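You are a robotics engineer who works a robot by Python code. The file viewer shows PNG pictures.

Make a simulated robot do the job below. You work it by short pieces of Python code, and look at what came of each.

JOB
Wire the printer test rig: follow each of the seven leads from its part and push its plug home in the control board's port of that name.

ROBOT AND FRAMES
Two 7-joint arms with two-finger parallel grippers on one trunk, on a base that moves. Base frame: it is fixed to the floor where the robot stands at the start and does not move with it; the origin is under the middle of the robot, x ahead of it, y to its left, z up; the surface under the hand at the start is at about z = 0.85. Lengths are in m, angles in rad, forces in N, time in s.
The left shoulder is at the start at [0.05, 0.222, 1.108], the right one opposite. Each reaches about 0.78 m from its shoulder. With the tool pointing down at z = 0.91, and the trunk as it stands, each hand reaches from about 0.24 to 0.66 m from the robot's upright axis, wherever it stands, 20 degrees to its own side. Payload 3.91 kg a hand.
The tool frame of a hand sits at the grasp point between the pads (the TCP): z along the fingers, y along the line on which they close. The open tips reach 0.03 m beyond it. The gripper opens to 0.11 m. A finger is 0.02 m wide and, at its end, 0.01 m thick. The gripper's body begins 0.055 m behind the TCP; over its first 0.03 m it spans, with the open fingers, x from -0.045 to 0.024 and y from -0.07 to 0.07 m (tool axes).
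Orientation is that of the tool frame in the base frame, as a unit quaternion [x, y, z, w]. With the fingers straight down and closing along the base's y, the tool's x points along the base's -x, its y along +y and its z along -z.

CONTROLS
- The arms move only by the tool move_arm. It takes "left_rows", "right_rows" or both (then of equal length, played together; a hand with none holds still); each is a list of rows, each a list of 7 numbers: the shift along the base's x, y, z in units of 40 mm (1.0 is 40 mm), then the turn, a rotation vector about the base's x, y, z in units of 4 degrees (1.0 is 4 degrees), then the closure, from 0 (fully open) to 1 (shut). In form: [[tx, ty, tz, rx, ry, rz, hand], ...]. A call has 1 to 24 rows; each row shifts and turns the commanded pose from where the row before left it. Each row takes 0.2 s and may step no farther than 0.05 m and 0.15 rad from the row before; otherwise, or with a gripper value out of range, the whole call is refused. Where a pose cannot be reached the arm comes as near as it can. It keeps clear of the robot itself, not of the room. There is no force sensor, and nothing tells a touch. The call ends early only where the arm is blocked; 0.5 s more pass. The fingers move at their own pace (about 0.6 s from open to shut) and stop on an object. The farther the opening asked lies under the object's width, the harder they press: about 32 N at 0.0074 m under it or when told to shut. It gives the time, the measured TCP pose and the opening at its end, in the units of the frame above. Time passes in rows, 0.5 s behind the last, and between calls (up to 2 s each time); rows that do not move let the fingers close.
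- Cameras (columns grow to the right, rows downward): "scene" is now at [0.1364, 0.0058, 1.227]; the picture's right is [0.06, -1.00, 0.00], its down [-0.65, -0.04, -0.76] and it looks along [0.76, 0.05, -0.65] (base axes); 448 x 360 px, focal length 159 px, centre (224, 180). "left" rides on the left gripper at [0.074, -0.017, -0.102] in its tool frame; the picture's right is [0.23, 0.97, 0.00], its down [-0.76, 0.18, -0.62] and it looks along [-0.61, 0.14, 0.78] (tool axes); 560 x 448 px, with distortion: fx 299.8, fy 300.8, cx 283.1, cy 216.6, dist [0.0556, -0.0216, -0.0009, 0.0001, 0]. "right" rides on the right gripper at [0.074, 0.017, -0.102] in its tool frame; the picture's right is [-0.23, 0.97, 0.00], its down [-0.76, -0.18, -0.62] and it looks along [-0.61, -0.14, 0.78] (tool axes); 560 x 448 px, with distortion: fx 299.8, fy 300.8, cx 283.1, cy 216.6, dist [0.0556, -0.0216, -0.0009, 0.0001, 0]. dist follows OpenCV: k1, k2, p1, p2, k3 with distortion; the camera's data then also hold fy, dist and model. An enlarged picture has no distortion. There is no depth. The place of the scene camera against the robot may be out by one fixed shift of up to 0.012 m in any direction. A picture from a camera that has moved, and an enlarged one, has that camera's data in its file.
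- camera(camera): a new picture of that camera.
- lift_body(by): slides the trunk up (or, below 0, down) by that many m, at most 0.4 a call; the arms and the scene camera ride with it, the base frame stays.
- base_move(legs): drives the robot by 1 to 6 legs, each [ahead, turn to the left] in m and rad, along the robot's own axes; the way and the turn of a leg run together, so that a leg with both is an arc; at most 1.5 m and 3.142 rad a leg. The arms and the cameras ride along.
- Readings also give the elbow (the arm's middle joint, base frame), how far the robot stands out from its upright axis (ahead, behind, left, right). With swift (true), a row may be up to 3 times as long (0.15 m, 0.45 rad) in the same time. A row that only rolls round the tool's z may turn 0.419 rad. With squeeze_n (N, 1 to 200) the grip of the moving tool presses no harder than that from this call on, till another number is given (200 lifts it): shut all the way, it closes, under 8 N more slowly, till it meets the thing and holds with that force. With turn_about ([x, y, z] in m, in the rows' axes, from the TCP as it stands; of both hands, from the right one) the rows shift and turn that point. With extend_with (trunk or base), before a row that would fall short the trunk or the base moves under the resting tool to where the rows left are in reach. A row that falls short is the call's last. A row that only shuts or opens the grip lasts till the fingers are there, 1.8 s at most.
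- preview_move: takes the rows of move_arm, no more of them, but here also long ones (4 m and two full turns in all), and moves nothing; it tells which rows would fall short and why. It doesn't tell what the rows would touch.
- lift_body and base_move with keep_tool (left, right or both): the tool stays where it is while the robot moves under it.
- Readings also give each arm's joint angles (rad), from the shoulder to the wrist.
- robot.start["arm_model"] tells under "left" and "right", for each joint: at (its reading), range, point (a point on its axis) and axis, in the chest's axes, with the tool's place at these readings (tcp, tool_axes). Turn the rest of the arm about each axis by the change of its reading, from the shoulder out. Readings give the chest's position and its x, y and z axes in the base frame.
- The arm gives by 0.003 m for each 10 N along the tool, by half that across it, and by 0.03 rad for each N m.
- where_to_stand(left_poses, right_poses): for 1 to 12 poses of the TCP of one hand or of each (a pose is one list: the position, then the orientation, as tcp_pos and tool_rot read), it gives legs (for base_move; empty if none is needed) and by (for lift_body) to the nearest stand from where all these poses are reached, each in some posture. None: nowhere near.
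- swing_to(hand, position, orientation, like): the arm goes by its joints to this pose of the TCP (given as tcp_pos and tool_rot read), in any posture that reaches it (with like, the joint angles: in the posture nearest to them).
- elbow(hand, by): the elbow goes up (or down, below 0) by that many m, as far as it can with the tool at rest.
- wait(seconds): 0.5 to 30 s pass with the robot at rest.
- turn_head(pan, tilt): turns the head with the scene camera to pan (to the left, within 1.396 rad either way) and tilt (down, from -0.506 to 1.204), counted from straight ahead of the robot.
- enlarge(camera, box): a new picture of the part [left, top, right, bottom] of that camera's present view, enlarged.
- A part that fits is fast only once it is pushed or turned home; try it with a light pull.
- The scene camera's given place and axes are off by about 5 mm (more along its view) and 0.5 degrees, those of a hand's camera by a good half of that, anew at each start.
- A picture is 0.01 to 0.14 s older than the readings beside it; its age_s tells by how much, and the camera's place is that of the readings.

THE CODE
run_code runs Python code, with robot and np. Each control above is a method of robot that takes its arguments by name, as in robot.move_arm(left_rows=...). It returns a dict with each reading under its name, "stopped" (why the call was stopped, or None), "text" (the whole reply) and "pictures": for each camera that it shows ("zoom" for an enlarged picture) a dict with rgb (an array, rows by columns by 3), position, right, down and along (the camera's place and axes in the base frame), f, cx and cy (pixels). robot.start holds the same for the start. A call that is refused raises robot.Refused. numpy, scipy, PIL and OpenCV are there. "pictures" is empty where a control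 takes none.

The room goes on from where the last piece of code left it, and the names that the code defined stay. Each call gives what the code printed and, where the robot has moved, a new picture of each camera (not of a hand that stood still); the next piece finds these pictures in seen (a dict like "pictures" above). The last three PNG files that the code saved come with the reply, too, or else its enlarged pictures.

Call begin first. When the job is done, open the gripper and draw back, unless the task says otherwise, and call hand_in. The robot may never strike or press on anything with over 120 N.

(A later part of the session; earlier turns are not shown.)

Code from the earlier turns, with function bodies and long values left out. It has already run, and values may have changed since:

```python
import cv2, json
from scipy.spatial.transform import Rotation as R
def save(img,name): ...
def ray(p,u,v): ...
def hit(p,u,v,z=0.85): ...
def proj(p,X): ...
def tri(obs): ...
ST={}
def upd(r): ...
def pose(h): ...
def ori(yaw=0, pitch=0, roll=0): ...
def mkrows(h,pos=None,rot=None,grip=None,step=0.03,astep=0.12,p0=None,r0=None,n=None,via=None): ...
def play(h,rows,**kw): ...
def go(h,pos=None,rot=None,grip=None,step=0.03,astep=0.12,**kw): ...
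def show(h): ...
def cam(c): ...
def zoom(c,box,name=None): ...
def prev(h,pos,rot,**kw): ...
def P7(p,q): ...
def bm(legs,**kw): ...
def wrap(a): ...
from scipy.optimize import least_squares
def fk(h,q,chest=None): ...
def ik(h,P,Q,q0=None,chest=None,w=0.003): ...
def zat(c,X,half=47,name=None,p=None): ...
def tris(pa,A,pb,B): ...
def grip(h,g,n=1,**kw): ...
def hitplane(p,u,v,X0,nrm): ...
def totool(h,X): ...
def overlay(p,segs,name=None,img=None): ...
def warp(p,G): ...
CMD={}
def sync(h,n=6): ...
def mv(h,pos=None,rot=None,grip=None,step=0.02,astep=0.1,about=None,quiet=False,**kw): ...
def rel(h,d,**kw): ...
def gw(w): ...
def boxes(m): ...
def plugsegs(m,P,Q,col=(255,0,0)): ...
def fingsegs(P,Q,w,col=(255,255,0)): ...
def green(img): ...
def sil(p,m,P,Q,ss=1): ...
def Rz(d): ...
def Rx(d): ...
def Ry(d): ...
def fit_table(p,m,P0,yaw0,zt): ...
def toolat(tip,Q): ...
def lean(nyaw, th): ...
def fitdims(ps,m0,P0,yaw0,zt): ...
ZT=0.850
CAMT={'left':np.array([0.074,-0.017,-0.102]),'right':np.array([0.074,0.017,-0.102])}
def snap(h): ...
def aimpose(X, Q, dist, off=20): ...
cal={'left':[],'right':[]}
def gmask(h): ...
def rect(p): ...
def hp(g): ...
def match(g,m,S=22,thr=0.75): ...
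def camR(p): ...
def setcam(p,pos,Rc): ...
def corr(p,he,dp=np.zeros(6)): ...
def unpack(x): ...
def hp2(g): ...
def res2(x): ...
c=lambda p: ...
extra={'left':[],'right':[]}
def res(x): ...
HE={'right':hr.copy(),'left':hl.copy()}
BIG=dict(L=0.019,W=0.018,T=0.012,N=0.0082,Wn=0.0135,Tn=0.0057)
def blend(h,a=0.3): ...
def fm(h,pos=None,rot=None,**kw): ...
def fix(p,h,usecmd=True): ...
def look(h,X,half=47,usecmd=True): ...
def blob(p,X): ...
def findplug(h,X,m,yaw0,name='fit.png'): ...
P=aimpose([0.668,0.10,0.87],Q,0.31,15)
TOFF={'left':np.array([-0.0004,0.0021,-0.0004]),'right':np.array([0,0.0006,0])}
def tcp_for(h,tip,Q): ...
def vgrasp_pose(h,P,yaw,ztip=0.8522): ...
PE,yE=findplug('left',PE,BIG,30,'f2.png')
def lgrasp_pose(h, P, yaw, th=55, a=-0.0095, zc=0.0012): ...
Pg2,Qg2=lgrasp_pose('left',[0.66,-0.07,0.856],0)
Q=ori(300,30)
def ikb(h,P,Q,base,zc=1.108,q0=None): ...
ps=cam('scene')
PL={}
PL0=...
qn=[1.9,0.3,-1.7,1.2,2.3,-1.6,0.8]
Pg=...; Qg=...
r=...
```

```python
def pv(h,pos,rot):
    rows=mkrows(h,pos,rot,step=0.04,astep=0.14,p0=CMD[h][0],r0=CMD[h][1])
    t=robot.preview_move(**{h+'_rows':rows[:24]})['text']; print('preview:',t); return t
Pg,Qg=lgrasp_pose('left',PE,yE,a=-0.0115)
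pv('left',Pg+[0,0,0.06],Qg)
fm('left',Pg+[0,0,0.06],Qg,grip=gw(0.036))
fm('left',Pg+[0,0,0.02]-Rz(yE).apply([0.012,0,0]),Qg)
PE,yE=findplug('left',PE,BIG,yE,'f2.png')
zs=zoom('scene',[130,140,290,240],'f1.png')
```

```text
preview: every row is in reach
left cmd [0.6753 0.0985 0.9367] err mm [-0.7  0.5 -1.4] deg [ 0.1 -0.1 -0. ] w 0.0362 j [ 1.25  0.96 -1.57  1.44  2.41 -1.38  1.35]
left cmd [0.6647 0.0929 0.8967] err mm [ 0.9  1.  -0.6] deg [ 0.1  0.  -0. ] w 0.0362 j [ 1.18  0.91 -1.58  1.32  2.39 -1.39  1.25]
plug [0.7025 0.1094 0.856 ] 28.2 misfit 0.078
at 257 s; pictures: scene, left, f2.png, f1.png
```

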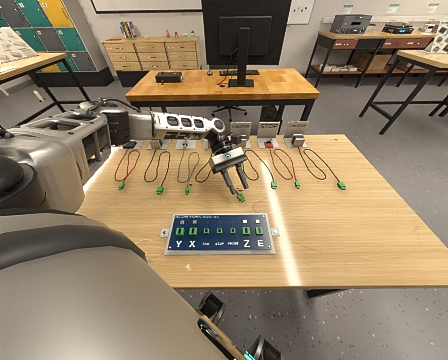

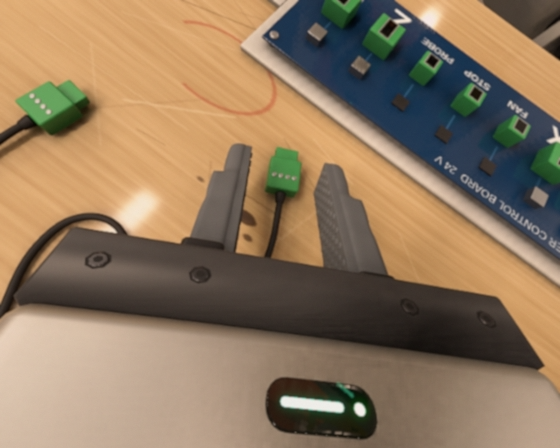

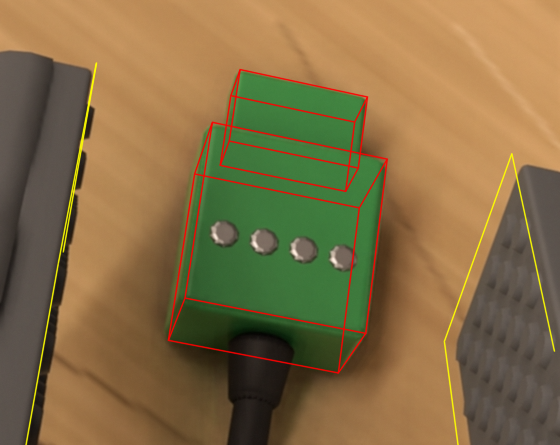

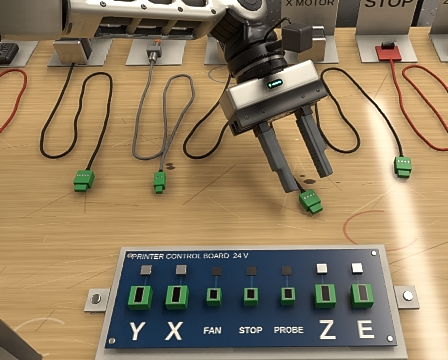

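```python
TOFF={'left':np.array([-0.0003,0.0003,-0.0003]),'right':np.array([0,0.0003,0])}
Pg,Qg=lgrasp_pose('left',PE,yE,a=-0.0115)
mv('left',Pg+[0,0,0.008],Qg,step=0.008); mv('left',Pg,Qg,step=0.004)
PE,yE=findplug('left',PE,BIG,yE,'f1.png')
Pg2,Qg2=lgrasp_pose('left',PE,yE,a=-0.0115); print((Pg2-Pg)*1000)
```

```text
left cmd [0.676  0.0955 0.8847] err mm [ 0.3 -0.3  0.6] deg [ 0.1  0.  -0.4] w 0.0362 j [ 1.15  0.9  -1.58  1.34  2.38 -1.35  1.25]
left cmd [0.676  0.0955 0.8767] err mm [-0.4  0.5  0.8] deg [ 0.1  0.  -0.3] w 0.0362 j [ 1.16  0.89 -1.61  1.32  2.4  -1.33  1.22]
plug [0.7014 0.1095 0.856 ] 27.7 misfit 0.109
[-1.2447  0.2927  0.    ]
at 259 s; pictures: scene, left, f1.png
```

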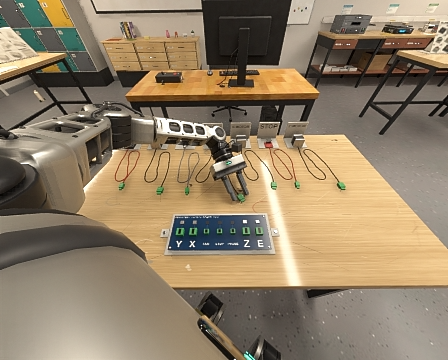

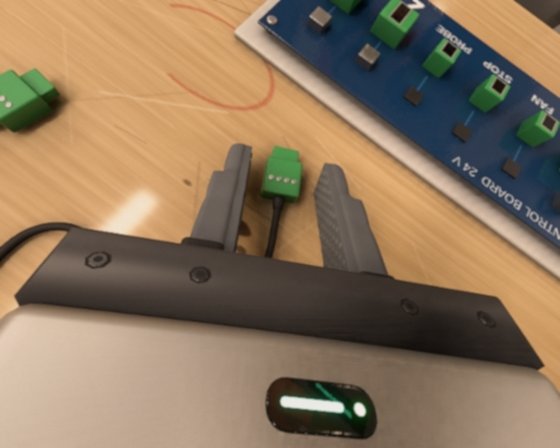

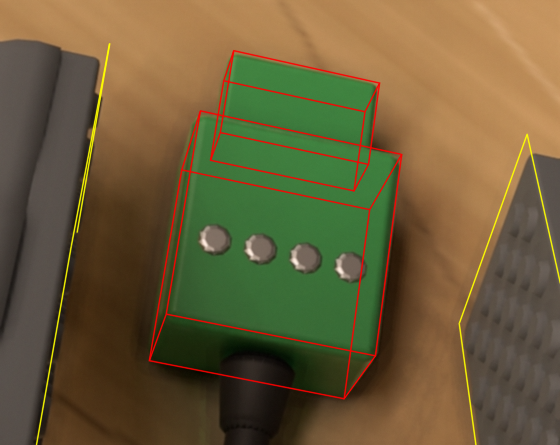

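```python
mv('left',Pg+[-0.0005,0,-0.0003],Qg)
grip('left',1.0); show('left')
def inhand(h,P,Qp):
    Pt,Qt=CMD[h][0],pose(h)[1]; return Qt.inv().apply(np.array(P)-Pt),Qt.inv()*Qp
PE,yE=findplug('left',PE,BIG,yE,'f1.png')
IH=inhand('left',PE,Rz(yE)); print(IH[0],IH[1].as_euler('xyz',degrees=True))
def plugpose(h,IH,usecmd=True):
    Pt,Qt=(CMD[h][0] if usecmd else pose(h)[0]),pose(h)[1]; return Pt+Qt.apply(IH[0]),Qt*IH[1]
def chk(h,IH,m,name):
    P,Q=plugpose(h,IH); p,z=look(h,P+Q.apply([-0.004,0,0])); overlay(z,plugsegs(m,P,Q),name); return z
rel('left',[0,0,0.04],step=0.01)
chk('left',IH,BIG,'f2.png');
```

```text
left cmd [0.6755 0.0955 0.8764] err mm [0.2 0.5 1. ] deg [ 0.1  0.  -0.3] w 0.0362 j [ 1.16  0.89 -1.61  1.32  2.4  -1.33  1.22]
left [0.6756 0.096  0.8772] [ 0.8608  0.214   0.4479 -0.112 ] w 0.0177 j [1.155, 0.892, -1.613, 1.323, 2.396, -1.335, 1.222]
plug [0.7013 0.109  0.856 ] 27.9 misfit 0.23
[0.     0.0002 0.0355] [179.8221 -54.994    0.1388]
left cmd [0.6755 0.0955 0.9164] err mm [ 0.3 -0.4  0.5] deg [ 0.1  0.2 -0.2] w 0.0177 j [ 1.22  0.94 -1.58  1.41  2.4  -1.37  1.31]
at 261 s; pictures: scene, left, f1.png, f2.png
```

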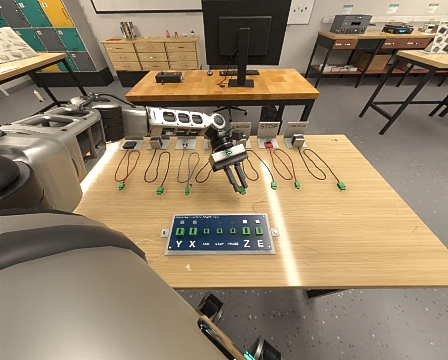

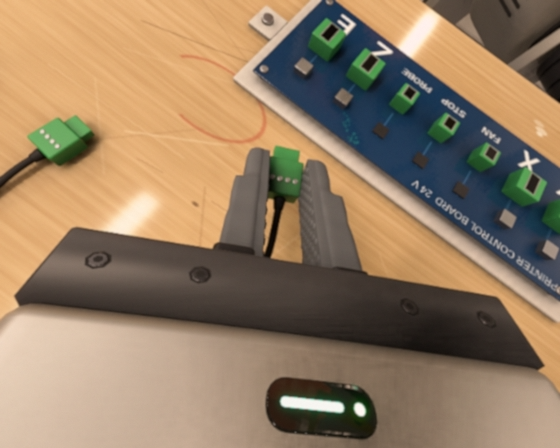

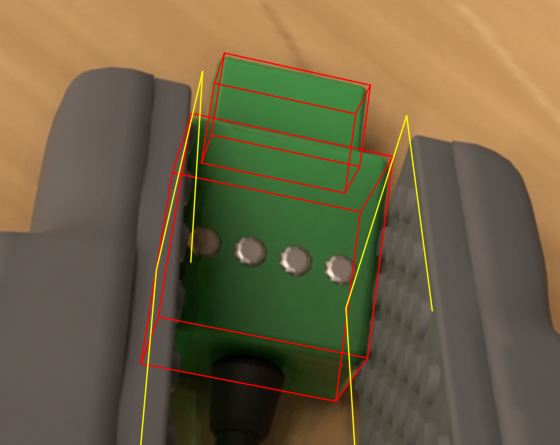

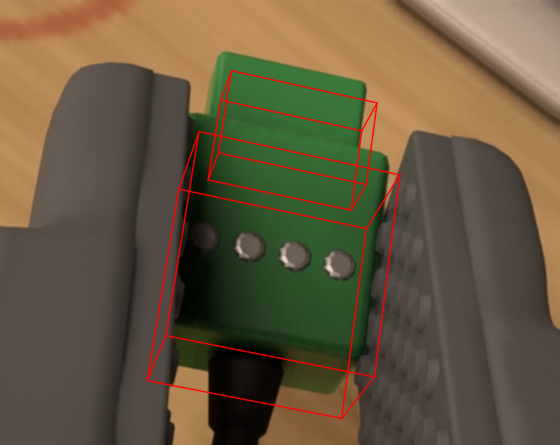

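```python
r=robot.camera(camera='left'); print(r.keys()); p=r['pictures']['left']; z=zoom('left',[240,140,334,215])
print({k:v for k,v in p.items() if k!='rgb'});print({k:v for k,v in z.items() if k!='rgb'})
HN={}
for h in('left','right'):
    L=cal[h]+extra[h]
    t=np.array([p['tool'][1].inv().apply(p['position']-p['tool'][0]) for p in L]); rr=R.from_quat([(p['tool'][1].inv()*camR(p)).as_quat() for p in L])
    print(h,t.mean(0),t.std(0)*1000,(rr*rr.mean().inv()).as_rotvec().std(0)*1000); print((t-np.median(t,0)).round(4)[:6]*1000)
    HN[h]=(t.mean(0),rr.mean())
```

```text
dict_keys(['stopped', 'text', 'taken', 'pictures'])
{'position': array([0.6317, 0.0916, 1.0355]), 'right': array([ 0.573 , -0.7985,  0.185 ]), 'down': array([-0.7528, -0.6019, -0.2663]), 'along': array([ 0.324 ,  0.0133, -0.946 ]), 'f': 299.8, 'cx': 283.1, 'cy': 216.6, 'fy': 300.8, 'dist': array([ 0.0556, -0.0216, -0.0009,  0.0001,  0.    ]), 'model': 'radial', 'age_s': 0.032}
{'position': array([0.6317, 0.0916, 1.0355]), 'right': array([ 0.573 , -0.7985,  0.185 ]), 'down': array([-0.7528, -0.6019, -0.2663]), 'along': array([ 0.324 ,  0.0133, -0.946 ]), 'f': 1788.4, 'cx': 256.8, 'cy': 454.1, 'age_s': 0.032}
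left [ 0.074  -0.0166 -0.1023] [0.9143 0.8964 0.7913] [1.4688 1.3368 1.5082]
[[-0.9  0.3  1.1]
 [ 0.3  0.  -0.1]
 [-0.1 -1.1  1.7]
 [ 0.  -0.6  0. ]
 [ 1.2  1.5  0.3]
 [ 0.9  0.5 -1.3]]
right [ 0.0733  0.0173 -0.1026] [0.5734 0.4674 0.9176] [1.4276 0.7234 0.9911]
[[ 1.2  0.3 -0.7]
 [-0.4  0.  -0.2]
 [-0.1  0.1  0.7]
 [ 0.  -1.1 -1.7]
 [ 0.1  0.8  1. ]
 [ 1.1  0.3  0.1]]
at 261 s; pictures: 323_zoom.png
```

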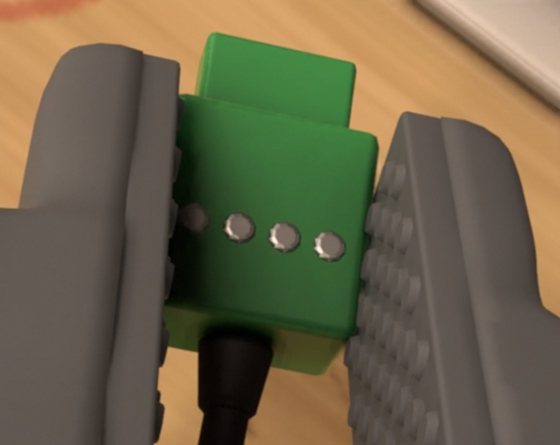

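```python
def rigid(p,h,Pt,Qt):
    t,Rn=HN[h]; pc=corr(setcam(p,Pt+Qt.apply(CAMT[h]+(t-CAMT[h])*0.7),Qt*Rn),HE[h]); pc['hand']=h; pc['tool']=(np.array(Pt),Qt); pc['w']=ST[h+'_width']; return pc
def fix(p,h,usecmd=True):
    t,Rn=HN[h]; Qt=camR(p)*Rn.inv(); Pc=np.array(p['position'])-Qt.apply(t)
    Pt=CMD[h][0] if usecmd else 0.5*(Pc+pose(h)[0])
    pc=rigid(p,h,Pt,Qt); pc['Pmeas']=0.5*(Pc+pose(h)[0]); return pc
def look(h,X,half=47,usecmd=True):
    p=fix(cam(h),h,usecmd); z=zat(h,X,half,p=p)
    z=dict(p,rgb=z['rgb'],f=z['f'],fy=z['f'],cx=z['cx'],cy=z['cy'],dist=None); return p,z
def chk(h,IH,m,name):
    p=fix(cam(h),h); Pt,Qt=p['tool']; P,Q=Pt+Qt.apply(IH[0]),Qt*IH[1]; p,z=look(h,P+Q.apply([-0.004,0,0])); overlay(z,plugsegs(m,P,Q),name); return z
PORT={n:np.array([0.8175,-0.069+0.036*i,0.876]) for i,n in enumerate(['Y','X','FAN','STOP','PROBE','Z','E'])}
def Qdown(face): return Rz(face)*Ry(90)   # nose down, screws side facing azimuth `face`
def put(h,P,Qp,**kw):
    Qt=Qp*IH[1].inv(); return mv(h,np.array(P)-Qt.apply(IH[0]),Qt,about=IH[0],**kw)
put('left',[0.75,0.12,0.92],Rz(10)*Ry(50),astep=0.08)
put('left',[0.78,0.13,0.92],Qdown(-30),astep=0.08)
put('left',PORT['E']+[0,0,0.03],Qdown(-90),astep=0.08); blend('left')
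Q=ori(255,35); P=aimpose(PORT['E']+[0,0,0.005],Q,0.22,12); print(P,P+Q.apply([0,0,0.03]),ik('right',P,Q))
fm('right',P+[0.03,0.06,0.06],Q); fm('right',P,Q)
```

```text
left cmd [0.7469 0.1196 0.9554] err mm [0.7 0.4 0.5] deg [-0.2  0.2 -0.1] w 0.0177 j [ 1.63  0.78 -1.79  2.07  1.59 -1.35  2.05]
left cmd [0.7977 0.1199 0.9491] err mm [ 1.6  1.7 -0.9] deg [-0.1  0.   0.2] w 0.0177 j [ 1.64  0.51 -2.06  2.51  0.72 -1.6   2.2 ]
!! ['left hand out of reach, approached as far as the arm can: row 1 (row 1: joint 4 at its end (1 is at the shoulder); short by 0.003 m and 0.07 rad)']
left cmd [0.8177 0.1266 0.9351] err mm [-18.5  -4.9  13. ] deg [-0.2  0.1 60.2] w 0.0177 j [ 1.64  0.51 -2.06  2.51  0.72 -1.6   2.2 ]
Traceback (most recent call last):
  File "code46", line 19, in <module>
    put('left',PORT['E']+[0,0,0.03],Qdown(-90),astep=0.08); blend('left')
    ~~~^^^^^^^^^^^^^^^^^^^^^^^^^^^^^^^^^^^^^^^^^^^^^^^^^^^
  File "code46", line 16, in put
    Qt=Qp*IH[1].inv(); return mv(h,np.array(P)-Qt.apply(IH[0]),Qt,about=IH[0],**kw)
                              ~~^^^^^^^^^^^^^^^^^^^^^^^^^^^^^^^^^^^^^^^^^^^^^^^^^^^
  File "code24", line 24, in mv
    if bad: raise RuntimeError('move fell short')
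            ^^^^^^^^^^^^^^^^^^^^^^^^^^^^^^^^^^^^^
RuntimeError: move fell short
at 267 s; pictures: scene, left
```

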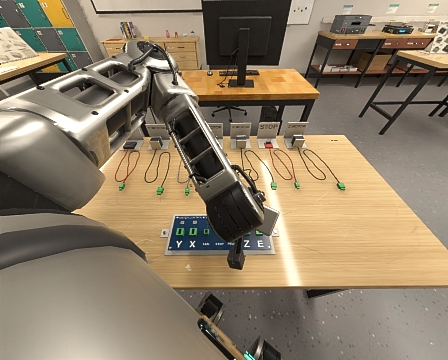

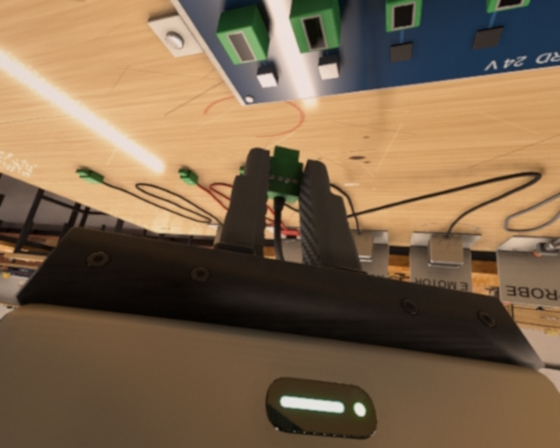

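```python
def turnto(deg,keep=None):
    kw={} if keep is None else dict(keep_tool=keep)
    r=bm([[0,wrap(np.radians(deg)-ST['robot x, y, heading'][2])]],**kw)
    t=[l for l in r['text'].split('\n') if 'short' in l or 'block' in l or 'keep' in l]
    if t: print(t)
    return r
r=turnto(180,'left'); show('left');show('right')
upd(robot.turn_head(pan=0,tilt=0.95))
sync('left',4);sync('right',4)
```

```text
base [1.1236, 0.0306, -3.141]
left [0.7989 0.1212 0.9486] [ 0.9206 -0.2479 -0.2919 -0.076 ] w 0.0177 j [1.635, 0.01, -1.925, 2.082, 0.812, -1.292, 1.754]
right [0.7716 0.2988 1.1098] [ 0.9804  0.1751 -0.089   0.016 ] w 0.11 j [1.763, 1.278, -1.367, 2.217, 1.749, -1.696, 0.613]
sync left [0.7976 0.1214 0.9488] [0.4743 0.1479 0.1732]
sync right [0.7709 0.2984 1.1101] [0.3317 0.2291 0.5761]
at 279 s; pictures: scene, right
```

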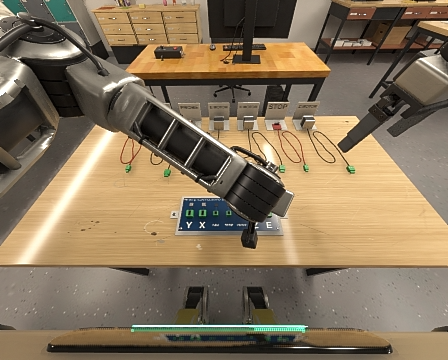

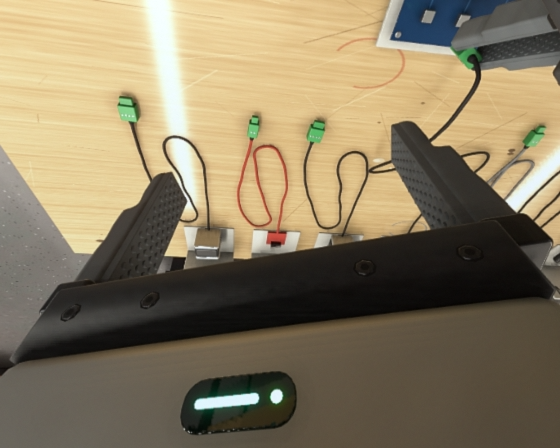

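```python
put('left',PORT['E']+[0,0,0.03],Qdown(-90),astep=0.08); blend('left')
Q=ori(255,35); P=aimpose(PORT['E']+[0,0,0.005],Q,0.22,12); print(P,P+Q.apply([0,0,0.03]),ik('right',P,Q))
fm('right',P+[0.0,0.05,0.05],Q); fm('right',P,Q)
put('left',PORT['E']+[0,0,0.0082+0.006],Qdown(-90),step=0.008); blend('left')
def portsegs(nm,col=(0,255,255),P=None):
    big=nm in'XYZE'; a,b=(0.0082,0.0042) if big else (0.0052,0.0042); c=0.009 if big else 0.006
    P=PORT[nm] if P is None else P
    return [([P+[sx*u,sy*v,0] for sx,sy in[(1,1),(1,-1),(-1,-1),(-1,1),(1,1)]],col) for u,v in[(a,b),(c,c)]]
def both(h,nm,m):
    o='left' if h=='right' else 'right'; out=[]
    pa,za=look(h,PORT[nm]+[0,0,0.008]); Pt,Qt=za['tool']; P,Q=Pt+Qt.apply(IH[0]),Qt*IH[1]
    pb,zb=look(o,PORT[nm]+[0,0,0.008])
    for i,z in enumerate((za,zb)): overlay(z,plugsegs(m,P,Q)+portsegs(nm),'f%d.png'%(i+1))
    return za,zb
za,zb=both('left','E',BIG)
```

```text
left cmd [0.8177 0.1266 0.9351] err mm [-0.2  0.9 -2.2] deg [-0.2 -0.1 -0.1] w 0.0177 j [ 1.93  0.06 -2.26  2.    1.21 -0.26  0.62]
[0.8283 0.1874 0.9899] [0.8239 0.1707 0.9654] (array([ 1.3854,  1.3877, -1.5939,  2.4819,  1.5383, -0.8775, -0.2645]), np.float64(0.00011847421755425851))
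right cmd [0.8283 0.2374 1.0399] err mm [-0.7 -0.8  1. ] deg [-0.3 -0.  -0.1] w 0.11 j [ 1.46  1.59 -1.45  2.45  1.88 -1.03 -0.52]
right cmd [0.8283 0.1874 0.9899] err mm [-0.3 -1.   0.3] deg [-0.2  0.1 -0. ] w 0.11 j [ 1.34  1.39 -1.54  2.49  1.53 -0.88 -0.26]
left cmd [0.8177 0.1266 0.9193] err mm [-1.7 -0.4  0.5] deg [-0.2 -0.2  0.1] w 0.0177 j [ 1.86  0.07 -2.26  1.98  1.14 -0.29  0.64]
at 287 s; pictures: scene, right, left, f1.png, f2.png
```

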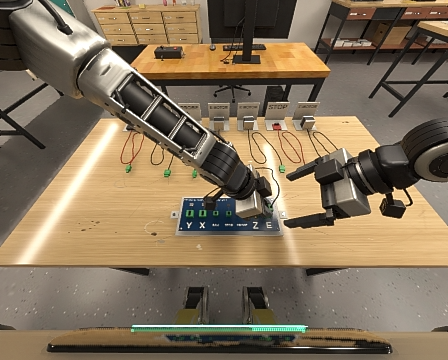

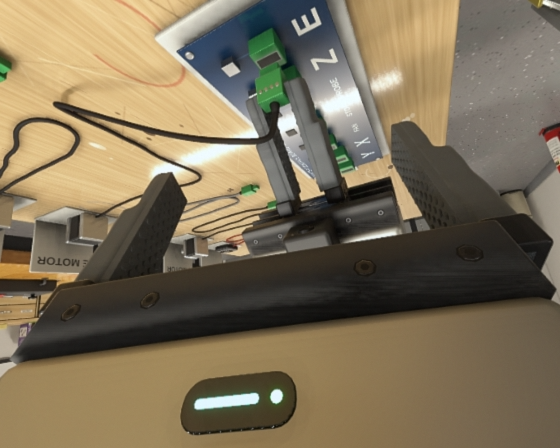

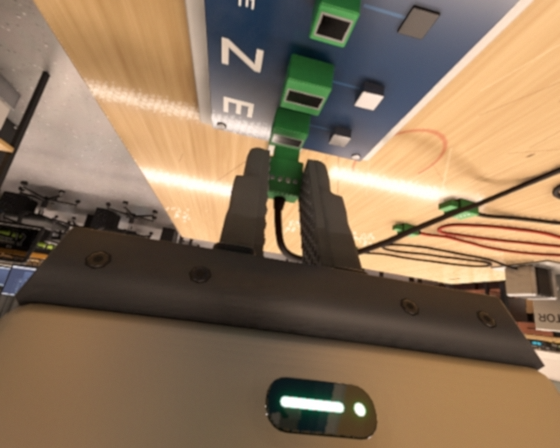

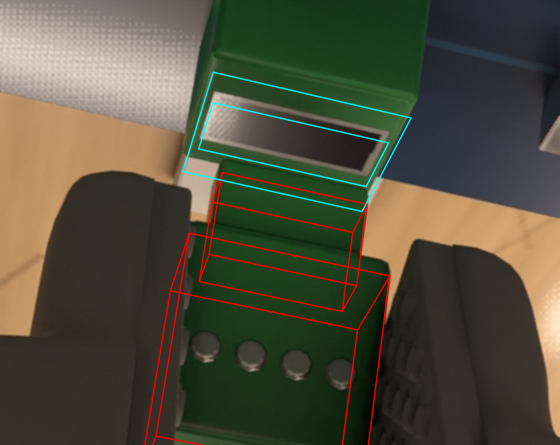

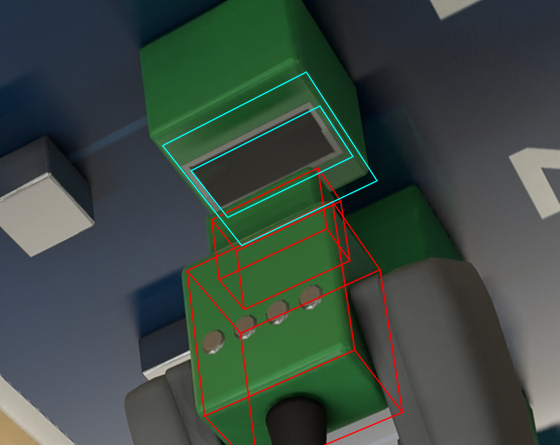

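```python
def enh(z,name,box=None,s=2,segs=None,gam=0.6):
    im=z['rgb']; box=box or (0,0,im.shape[1],im.shape[0]); x0,y0,x1,y1=box
    c=im[y0:y1,x0:x1].astype(np.float32)/255; c=(np.clip(c/np.percentile(c,98),0,1)**gam*255).astype(np.uint8)
    c=cv2.resize(c,None,fx=s,fy=s,interpolation=cv2.INTER_CUBIC)
    zz=dict(z,rgb=c,f=z['f']*s,fy=z['f']*s,cx=(z['cx']-x0+0.5)*s-0.5,cy=(z['cy']-y0+0.5)*s-0.5)
    if segs: overlay(zz,segs,name)
    else: save(c,name)
    return zz
ea=enh(za,'f1.png',(130,40,450,420)); eb=enh(zb,'f2.png',(110,40,430,420))
```

```text
at 287 s; pictures: f1.png, f2.png
```

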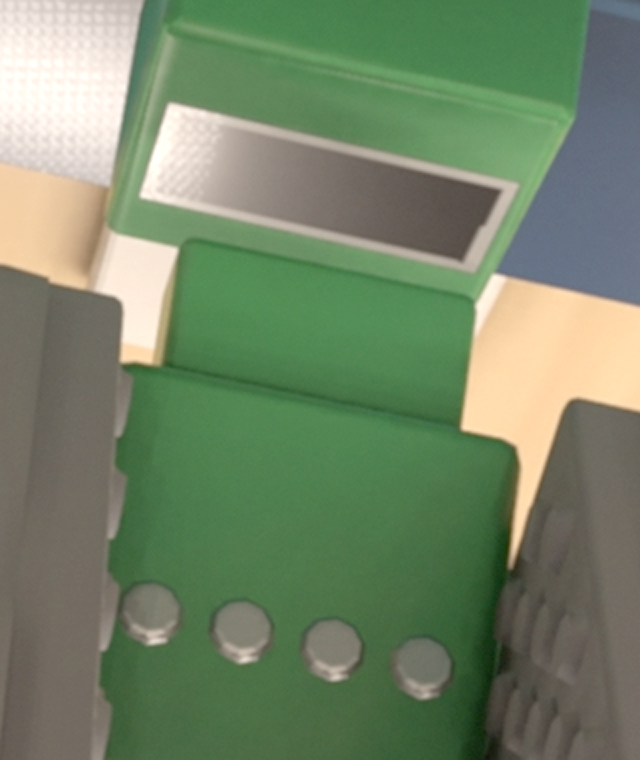

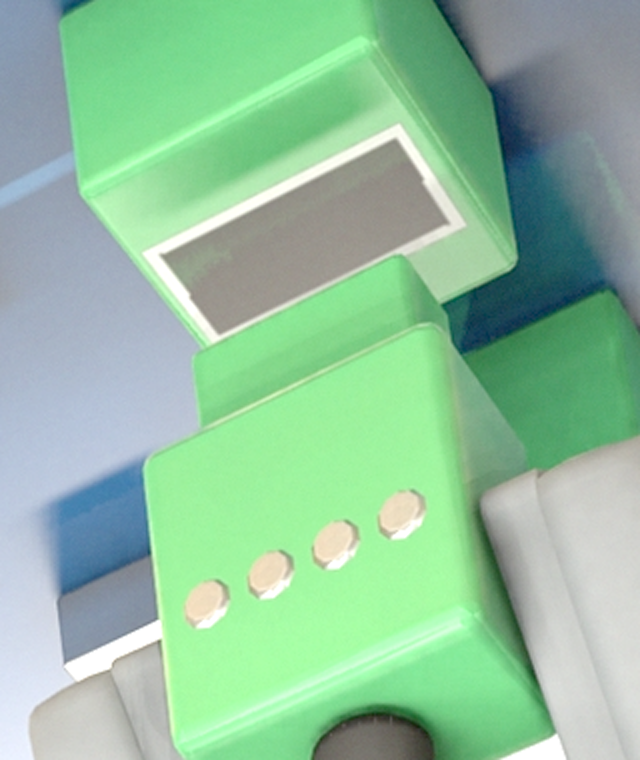

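```python
SCR=dict(a=-0.0118,u=0.0063)
def mpoint(m,name,Qp,scr=SCR):
    # name like 'n+-' : part (n nose tip, f body front, r body rear), sign along base x, sign along base y; 's1-' screw 1.. from -x to +x on the -y face
    sy=lambda c:1 if c=='+' else -1
    wy=np.sign(Qp.apply([0,1,0])[0]); uz=np.sign(Qp.apply([0,0,1])[1])
    if name[0]=='s':
        n=4 if m is BIG else 2; i=int(name[1])-1; return np.array([scr['a'],wy*(i-(n-1)/2)*scr.get('p',0.004),uz*sy(name[2])*scr['u']])
    a,w,t={'n':(m['N'],m['Wn'],m['Tn']),'f':(0,m['W'],m['T']),'r':(-m['L'],m['W'],m['T'])}[name[0]]
    return np.array([a,wy*sy(name[1])*w/2,uz*sy(name[2])*t/2])
def ppoint(nm,name):
    big=nm in('X','Y','Z','E'); sy=lambda c:1 if c=='+' else -1
    a,b={'p':((0.0082,0.0042) if big else (0.0052,0.0042)),'t':((0.009,0.009) if big else (0.006,0.006))}[name[0]]
    return PORT[nm]+[sy(name[1])*a,sy(name[2])*b,0]
def solve(h,nm,m,views,free_scr=False):
    Pt,Qt=views[0][0]['tool']; P0,Q0=Pt+Qt.apply(IH[0]),Qt*IH[1]
    def un(x): 
        scr=dict(SCR,a=SCR['a']+x[6]/1000,u=SCR['u']+x[7]/1000,p=SCR.get('p',0.004)+x[8]/1000)
        return P0+x[:3]/1000,R.from_rotvec(np.radians(x[3:6]))*Q0,scr,[dict(z,position=z['position']+x[9+3*i:12+3*i]/1000) for i,(z,_) in enumerate(views)]
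    def f(x):
        P,Q,scr,zs=un(x); out=[]
        for z,(_,pk) in zip(zs,views):
            for k,uv in pk.items():
                X=ppoint(nm,k) if k[0] in'pt' else P+Q.apply(mpoint(m,k,Q0,scr)); out.append((proj(z,X)[0]-uv)/3)
        out+=[x[:3]/5,x[3:6]/[4,1,1],x[6:9]/(1 if free_scr else 0.05),x[9:]/1.2]
        return np.concatenate(out)
    s=least_squares(f,np.zeros(9+3*len(views)),loss='soft_l1'); P,Q,scr,zs=un(s.x)
    n=sum(len(v[1]) for v in views); sd=np.sqrt(np.diag(np.linalg.inv(s.jac.T@s.jac)))
    tip=P+Q.apply([m['N'],0,0]); face=90*np.sign(Q0.apply([0,0,1])[1]); er=np.degrees((Q*Qdown(face).inv()).as_rotvec())
    print('rms px',round(3*np.sqrt((s.fun[:2*n]**2).mean()),1),'max',round(3*np.abs(s.fun[:2*n]).max(),1),'cam shifts',s.x[9:].round(1),scr if free_scr else '')
    print('nose tip - port (mm)',((tip-PORT[nm])*1000).round(2),'tilt deg',er.round(2),'sd',sd[:6].round(2))
    for i,z in enumerate(zs): overlay(z,plugsegs(m,P,Q)+portsegs(nm),'f%d.png'%(i+1))
    return P,Q,scr,zs
VA={'p+-':(169,102),'p--':(519,184),'p-+':(475,271),'p++':(139,198),'n+-':(180,237),'n--':(477,297),'f--':(519,442),'s4-':(151,611),'s3-':(241,629),'s2-':(332,647),'s1-':(423,665)}
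VB={'p-+':(142,252),'p++':(400,123),'p+-':(467,225),'n-+':(190,355),'n++':(405,252),'f-+':(142,459),'f++':(432,321),'r++':(470,610),'r-+':(178,752),'s1+':(206,602),'s2+':(270,572),'s3+':(335,542),'s4+':(401,512)}
Pp,Qp,scr,zs=solve('left','E',BIG,[(ea,VA),(eb,VB)],True)
```

```text
rms px 1.5 max 4.7 cam shifts [-0.1  0.7  0.7  0.7 -0.8  0.3] {'a': np.float64(-0.011408172589601463), 'u': np.float64(0.006473999141373516), 'p': np.float64(0.0039507898908499855)}
nose tip - port (mm) [-0.21 -0.93  6.07] tilt deg [-0.68 -0.3   0.74] sd [0.08 0.14 0.11 0.45 0.27 0.44]
at 287 s; pictures: f1.png, f2.png
```

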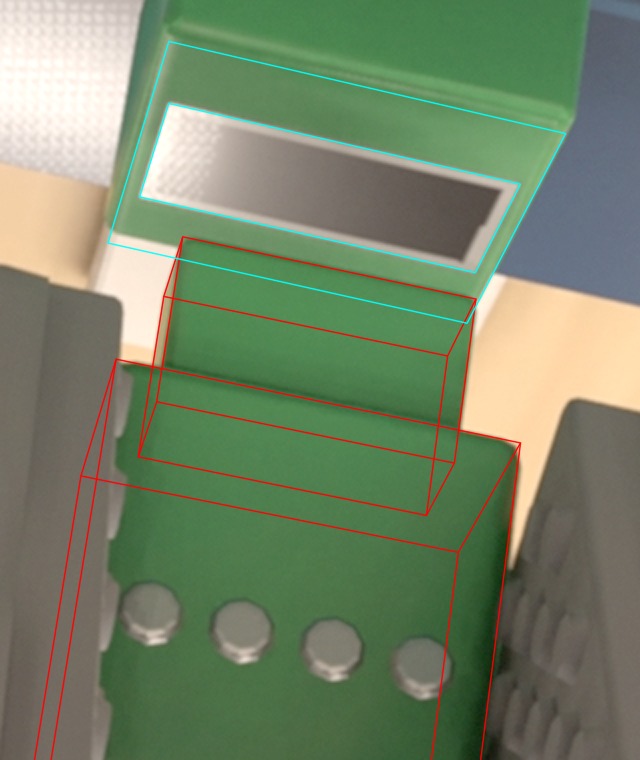

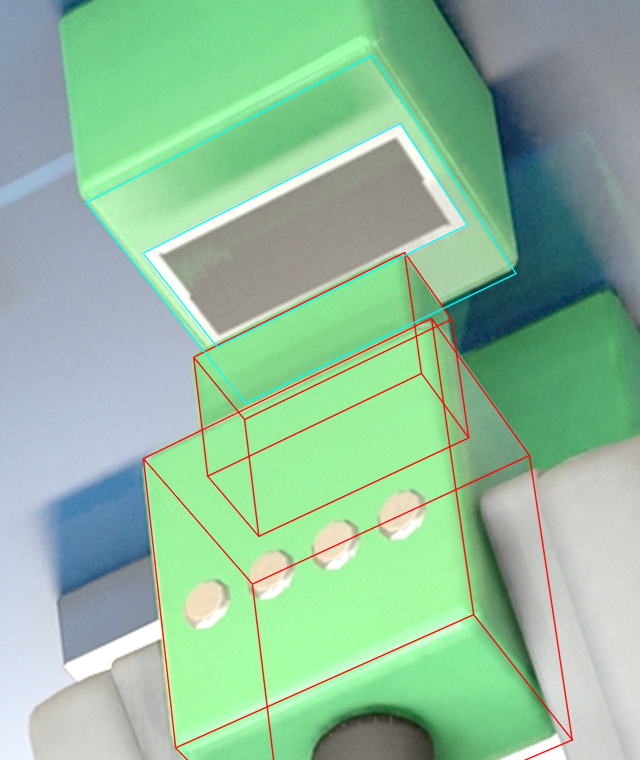

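```python
SCR=dict(a=-0.0114,u=0.0065,p=0.00395)
def setIH(h,P,Q):
    global IH
    Pt,Qt=CMD[h]; IH=(Qt.inv().apply(P-Pt),Qt.inv()*Q); print('IH',IH[0],IH[1].as_euler('xyz',degrees=True))
setIH('left',Pp,Qp)
put('left',PORT['E']+[0,0,BIG['N']+0.001],Qdown(-90),step=0.004)
def pair(h,nm,m,dz=0.006):
    o='left' if h=='right' else 'right'; es=[]
    for i,c in enumerate((h,o)):
        p,z=look(c,PORT[nm]+[0,0,dz]); u,v=proj(z,PORT[nm]+[0,0,dz])[0]
        x0=int(np.clip(u-160,0,560-320)); y0=int(np.clip(v-190,0,z['rgb'].shape[0]-380))
        es.append(enh(z,'f%d.png'%(i+1),(x0,y0,x0+320,y0+380)))
    return es
ea,eb=pair('left','E',BIG)
```

```text
IH [ 0.0006 -0.      0.0352] [179.4552 -54.368   -0.298 ]
left cmd [0.8173 0.127  0.9141] err mm [ 0.9 -0.7 -0.3] deg [ 0.2 -0.1  0.1] w 0.0177 j [ 1.82  0.09 -2.24  1.98  1.08 -0.3   0.65]
at 288 s; pictures: scene, left, f1.png, f2.png
```

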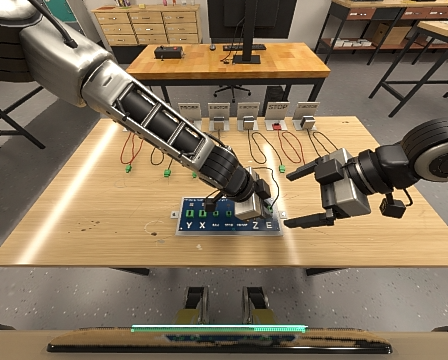

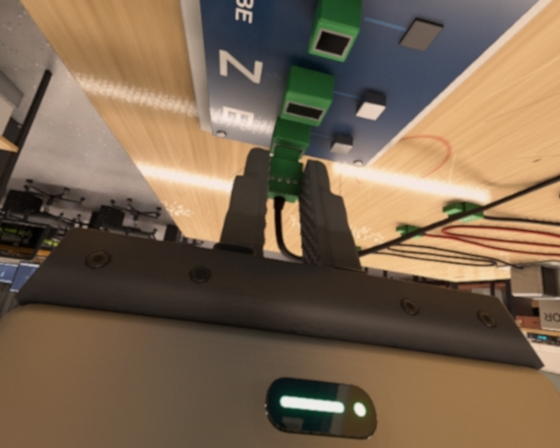

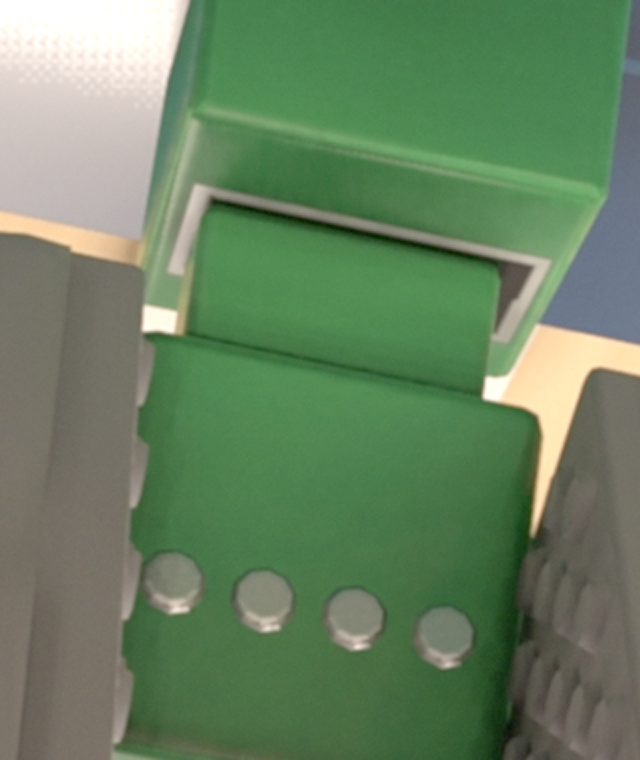

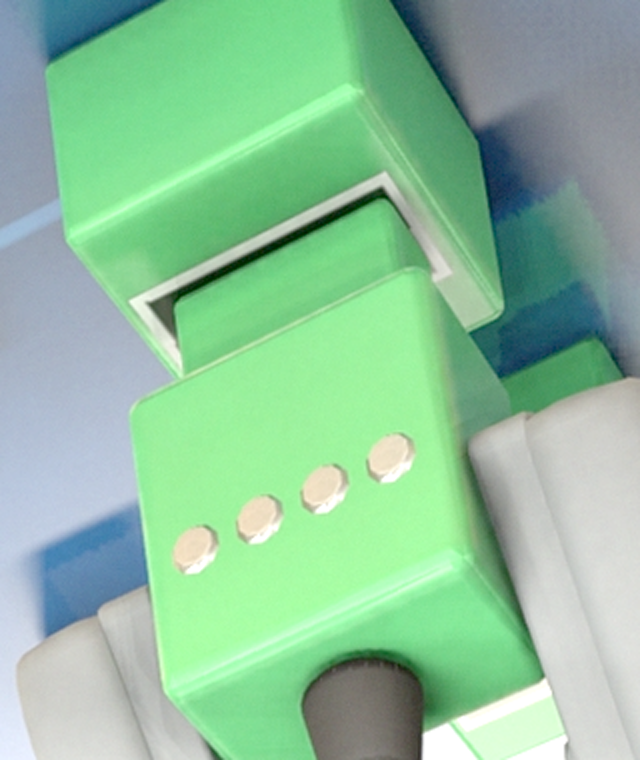

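```python
VA={'p+-':(195,184),'p--':(552,261),'p-+':(507,343),'p++':(167,272),'n+-':(208,204),'n--':(500,264),'f--':(541,411),'s4-':(174,580),'s3-':(264,598),'s2-':(354,616),'s1-':(445,634)}
VB={'p-+':(129,301),'p++':(387,172),'p+-':(453,273),'n-+':(175,299),'n++':(388,195),'f-+':(129,405),'f++':(419,264),'r++':(459,552),'r-+':(165,692),'s1+':(195,547),'s2+':(259,517),'s3+':(324,487),'s4+':(390,456)}
Pp,Qp,scr,zs=solve('left','E',BIG,[(ea,VA),(eb,VB)])
setIH('left',Pp,Qp)
put('left',PORT['E']+[0,0,BIG['N']+0.0005],Qdown(-90),step=0.004)
def push(h,n,dz=0.001,lim=4):
    for i in range(n):
        rel(h,[0,0,-dz],quiet=True); P,Q=pose(h); d=(P-CMD[h][0])*1000
        sh=CMD[h][0]+CMD[h][1].apply(IH[0])
        print('shoulder cmd above port %.1f'%((sh[2]-0.876)*1000),'err',d.round(1),np.degrees((Q*CMD[h][1].inv()).as_rotvec()).round(1),ST[h+'_width'])
        if d[2]>lim: break
push('left',5,lim=2.5)
ea,eb=pair('left','E',BIG)
```

```text
rms px 1.5 max 5.4 cam shifts [ 0.8  0.1 -0.   0.6 -0.9  0.2] 
nose tip - port (mm) [ 0.72 -0.15  0.16] tilt deg [0.03 0.09 0.07] sd [0.08 0.14 0.09 0.41 0.23 0.42]
IH [ 0.0012 -0.0007  0.0358] [179.2654 -54.3942  -0.1474]
left cmd [0.8165 0.1272 0.9145] err mm [-0.2 -0.9 -0. ] deg [0.1 0.1 0.4] w 0.0177 j [ 1.82  0.09 -2.25  1.98  1.08 -0.3   0.64]
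shoulder cmd above port 7.7 err [-0.8 -1.   0.4] [0.2 0.2 0.3] 0.0177
shoulder cmd above port 6.7 err [-0.2  0.   0.6] [0.2 0.2 0.3] 0.0177
shoulder cmd above port 5.7 err [-0.1 -0.1  1.1] [0.2 0.2 0.2] 0.0177
shoulder cmd above port 4.7 err [ 0.4 -0.9  0.9] [0.2 0.2 0.2] 0.0177
shoulder cmd above port 3.7 err [ 0.4 -0.9  1.8] [0.3 0.1 0.2] 0.0177
at 290 s; pictures: scene, f1.png, f2.png
```

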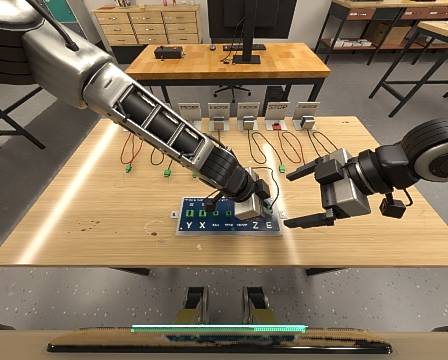

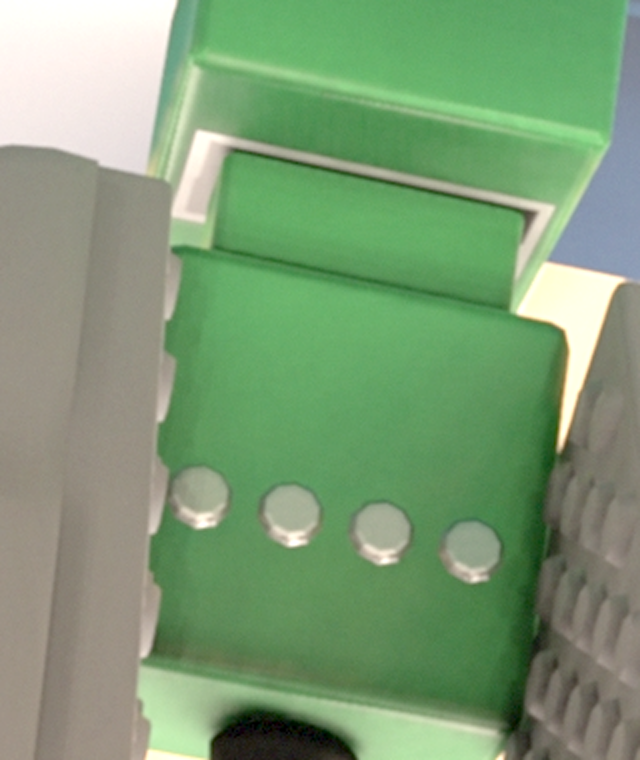

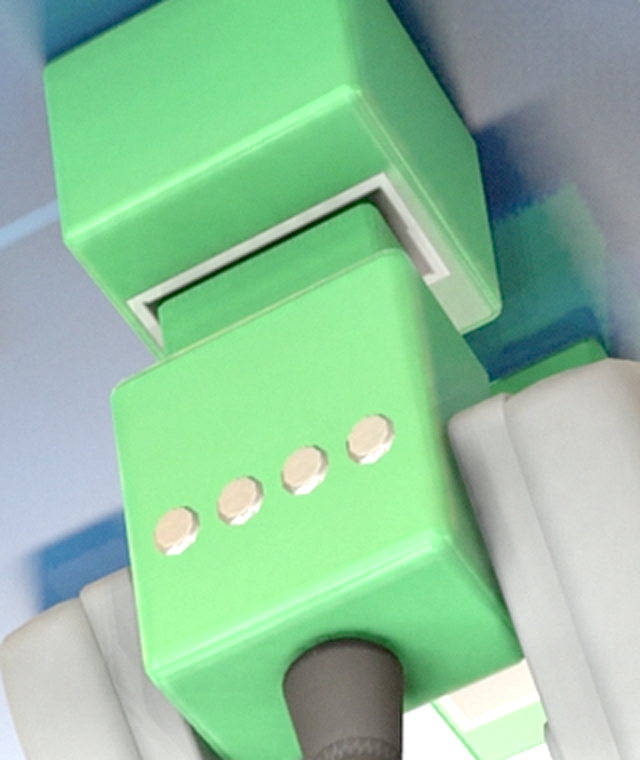

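```python
push('left',7,lim=5)
ea,eb=pair('left','E',BIG)
```

```text
shoulder cmd above port 2.7 err [ 0.3 -1.6  1.7] [0.5 0.1 0.1] 0.0177
shoulder cmd above port 1.7 err [ 0.4 -0.9  1. ] [ 0.4  0.2 -0.3] 0.0177
shoulder cmd above port 0.7 err [ 0.4 -0.9  1.6] [ 0.4  0.2 -0.3] 0.0177
shoulder cmd above port -0.3 err [ 0.4 -1.   2.5] [ 0.4  0.2 -0.3] 0.0177
shoulder cmd above port -1.3 err [0.6 0.1 4.8] [ 0.5  0.3 -0.2] 0.0177
shoulder cmd above port -2.3 err [-0.6 -1.1  3.8] [ 0.4  0.2 -0.2] 0.0177
shoulder cmd above port -3.3 err [1.2 0.3 3.7] [ 0.4  0.2 -0.2] 0.0177
at 293 s; pictures: scene, left, f1.png, f2.png
```

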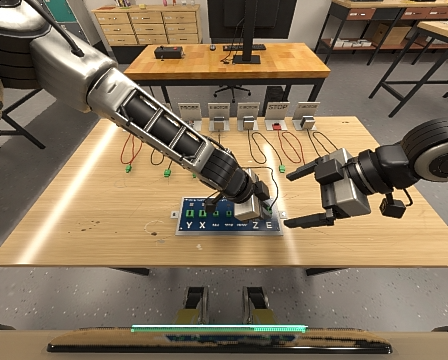

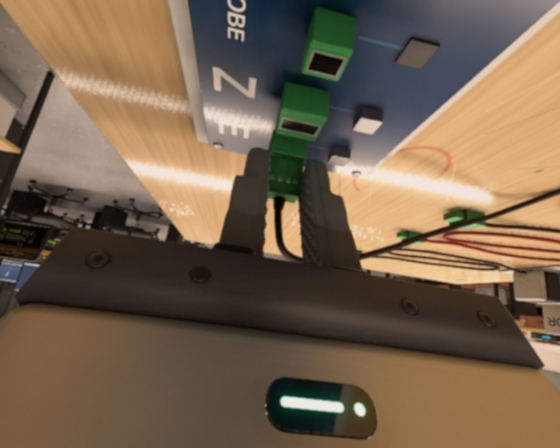

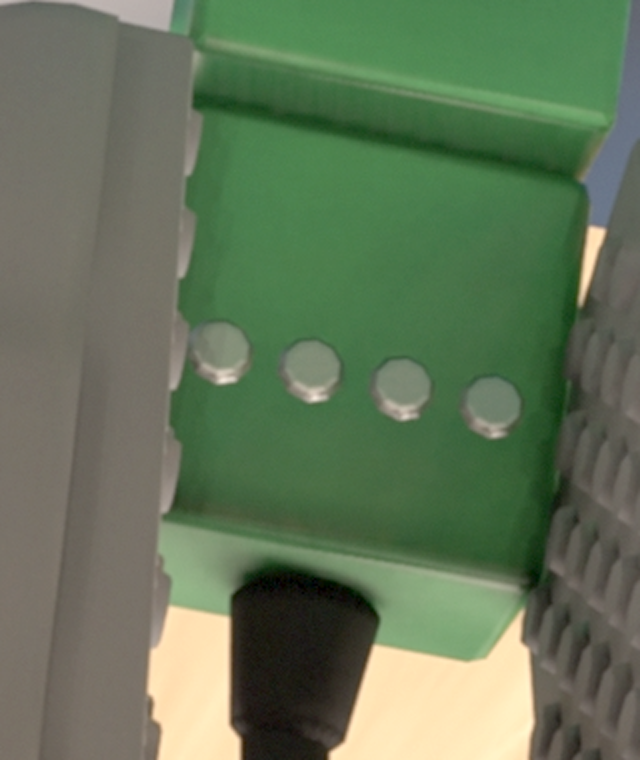

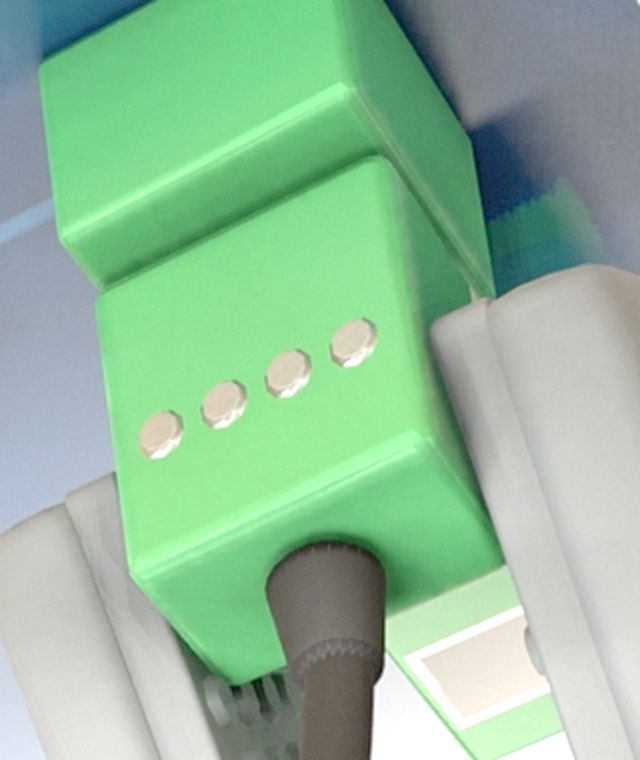

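```python
def track(c,nm,ref=None):
    # image shift (px at 6x) of plug relative to port, against a reference picture
    p,z=look(c,PORT[nm]+[0,0,0.006]); 
    if ref is None: return z
    out=[]
    for X in(PORT[nm]+[0,0,0.0114]+np.sign(ref['position'][1]-PORT[nm][1])*np.array([0,0.006,0]),PORT[nm]+[0,0,-0.005]+np.sign(ref['position'][1]-PORT[nm][1])*np.array([0,0.009 if nm in('X','Y','Z','E') else 0.006,0])):
        u,v=np.round(proj(ref,X)[0]).astype(int); a,b=(45,30) if len(out)==0 else (110,45)
        g0=cv2.cvtColor(ref['rgb'],cv2.COLOR_RGB2GRAY).astype(np.float32); g1=cv2.cvtColor(z['rgb'],cv2.COLOR_RGB2GRAY).astype(np.float32)
        u0,v0=max(u-a,0),max(v-b,0); T=g0[v0:v+b,u0:u+a]; cc=cv2.matchTemplate(g1,T,cv2.TM_CCOEFF_NORMED); _,mx,_,(x,y)=cv2.minMaxLoc(cc)
        out.append((np.array([x-u0,y-v0]),mx))
    e=(proj(ref,PORT[nm]+[0,0,0.012])-proj(ref,PORT[nm]+[0,0,0.011]))[0]
    d=out[0][0]-out[1][0]; print('   plug rise vs port %.2f mm'%(d@e/(e@e)),d,'match',round(out[0][1],2),round(out[1][1],2)); return z
ref=track('right','E')
push('left',2,lim=8); track('right','E',ref)
for dz in(0.003,0.002,0.001,0.001):
    push('left',1,dz=-dz,lim=99); track('right','E',ref)
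ea,eb=pair('left','E',BIG)
```

```text
shoulder cmd above port -4.3 err [1.2 0.3 4.5] [ 0.4  0.2 -0.2] 0.0177
shoulder cmd above port -5.3 err [1.2 0.2 5.5] [ 0.5  0.2 -0.1] 0.0177
   plug rise vs port -0.13 mm [ 0 -1] match 0.97 0.99
shoulder cmd above port -2.3 err [1.1 0.3 2.5] [ 0.3  0.1 -0.2] 0.0177
   plug rise vs port -0.29 mm [-1 -2] match 0.97 0.99
shoulder cmd above port -0.3 err [1.2 0.5 0.6] [ 0.   0.2 -0.2] 0.0177
   plug rise vs port -0.40 mm [ 0 -3] match 0.92 0.99
shoulder cmd above port 0.7 err [ 1.2  0.5 -0.3] [ 0.1  0.  -0.3] 0.0177
   plug rise vs port -0.29 mm [-1 -2] match 0.94 0.99
shoulder cmd above port 1.7 err [ 1.1  0.6 -1.3] [-0.3  0.  -0.3] 0.0177
   plug rise vs port -0.42 mm [-1 -3] match 0.96 0.99
at 295 s; pictures: scene, f1.png, f2.png
```

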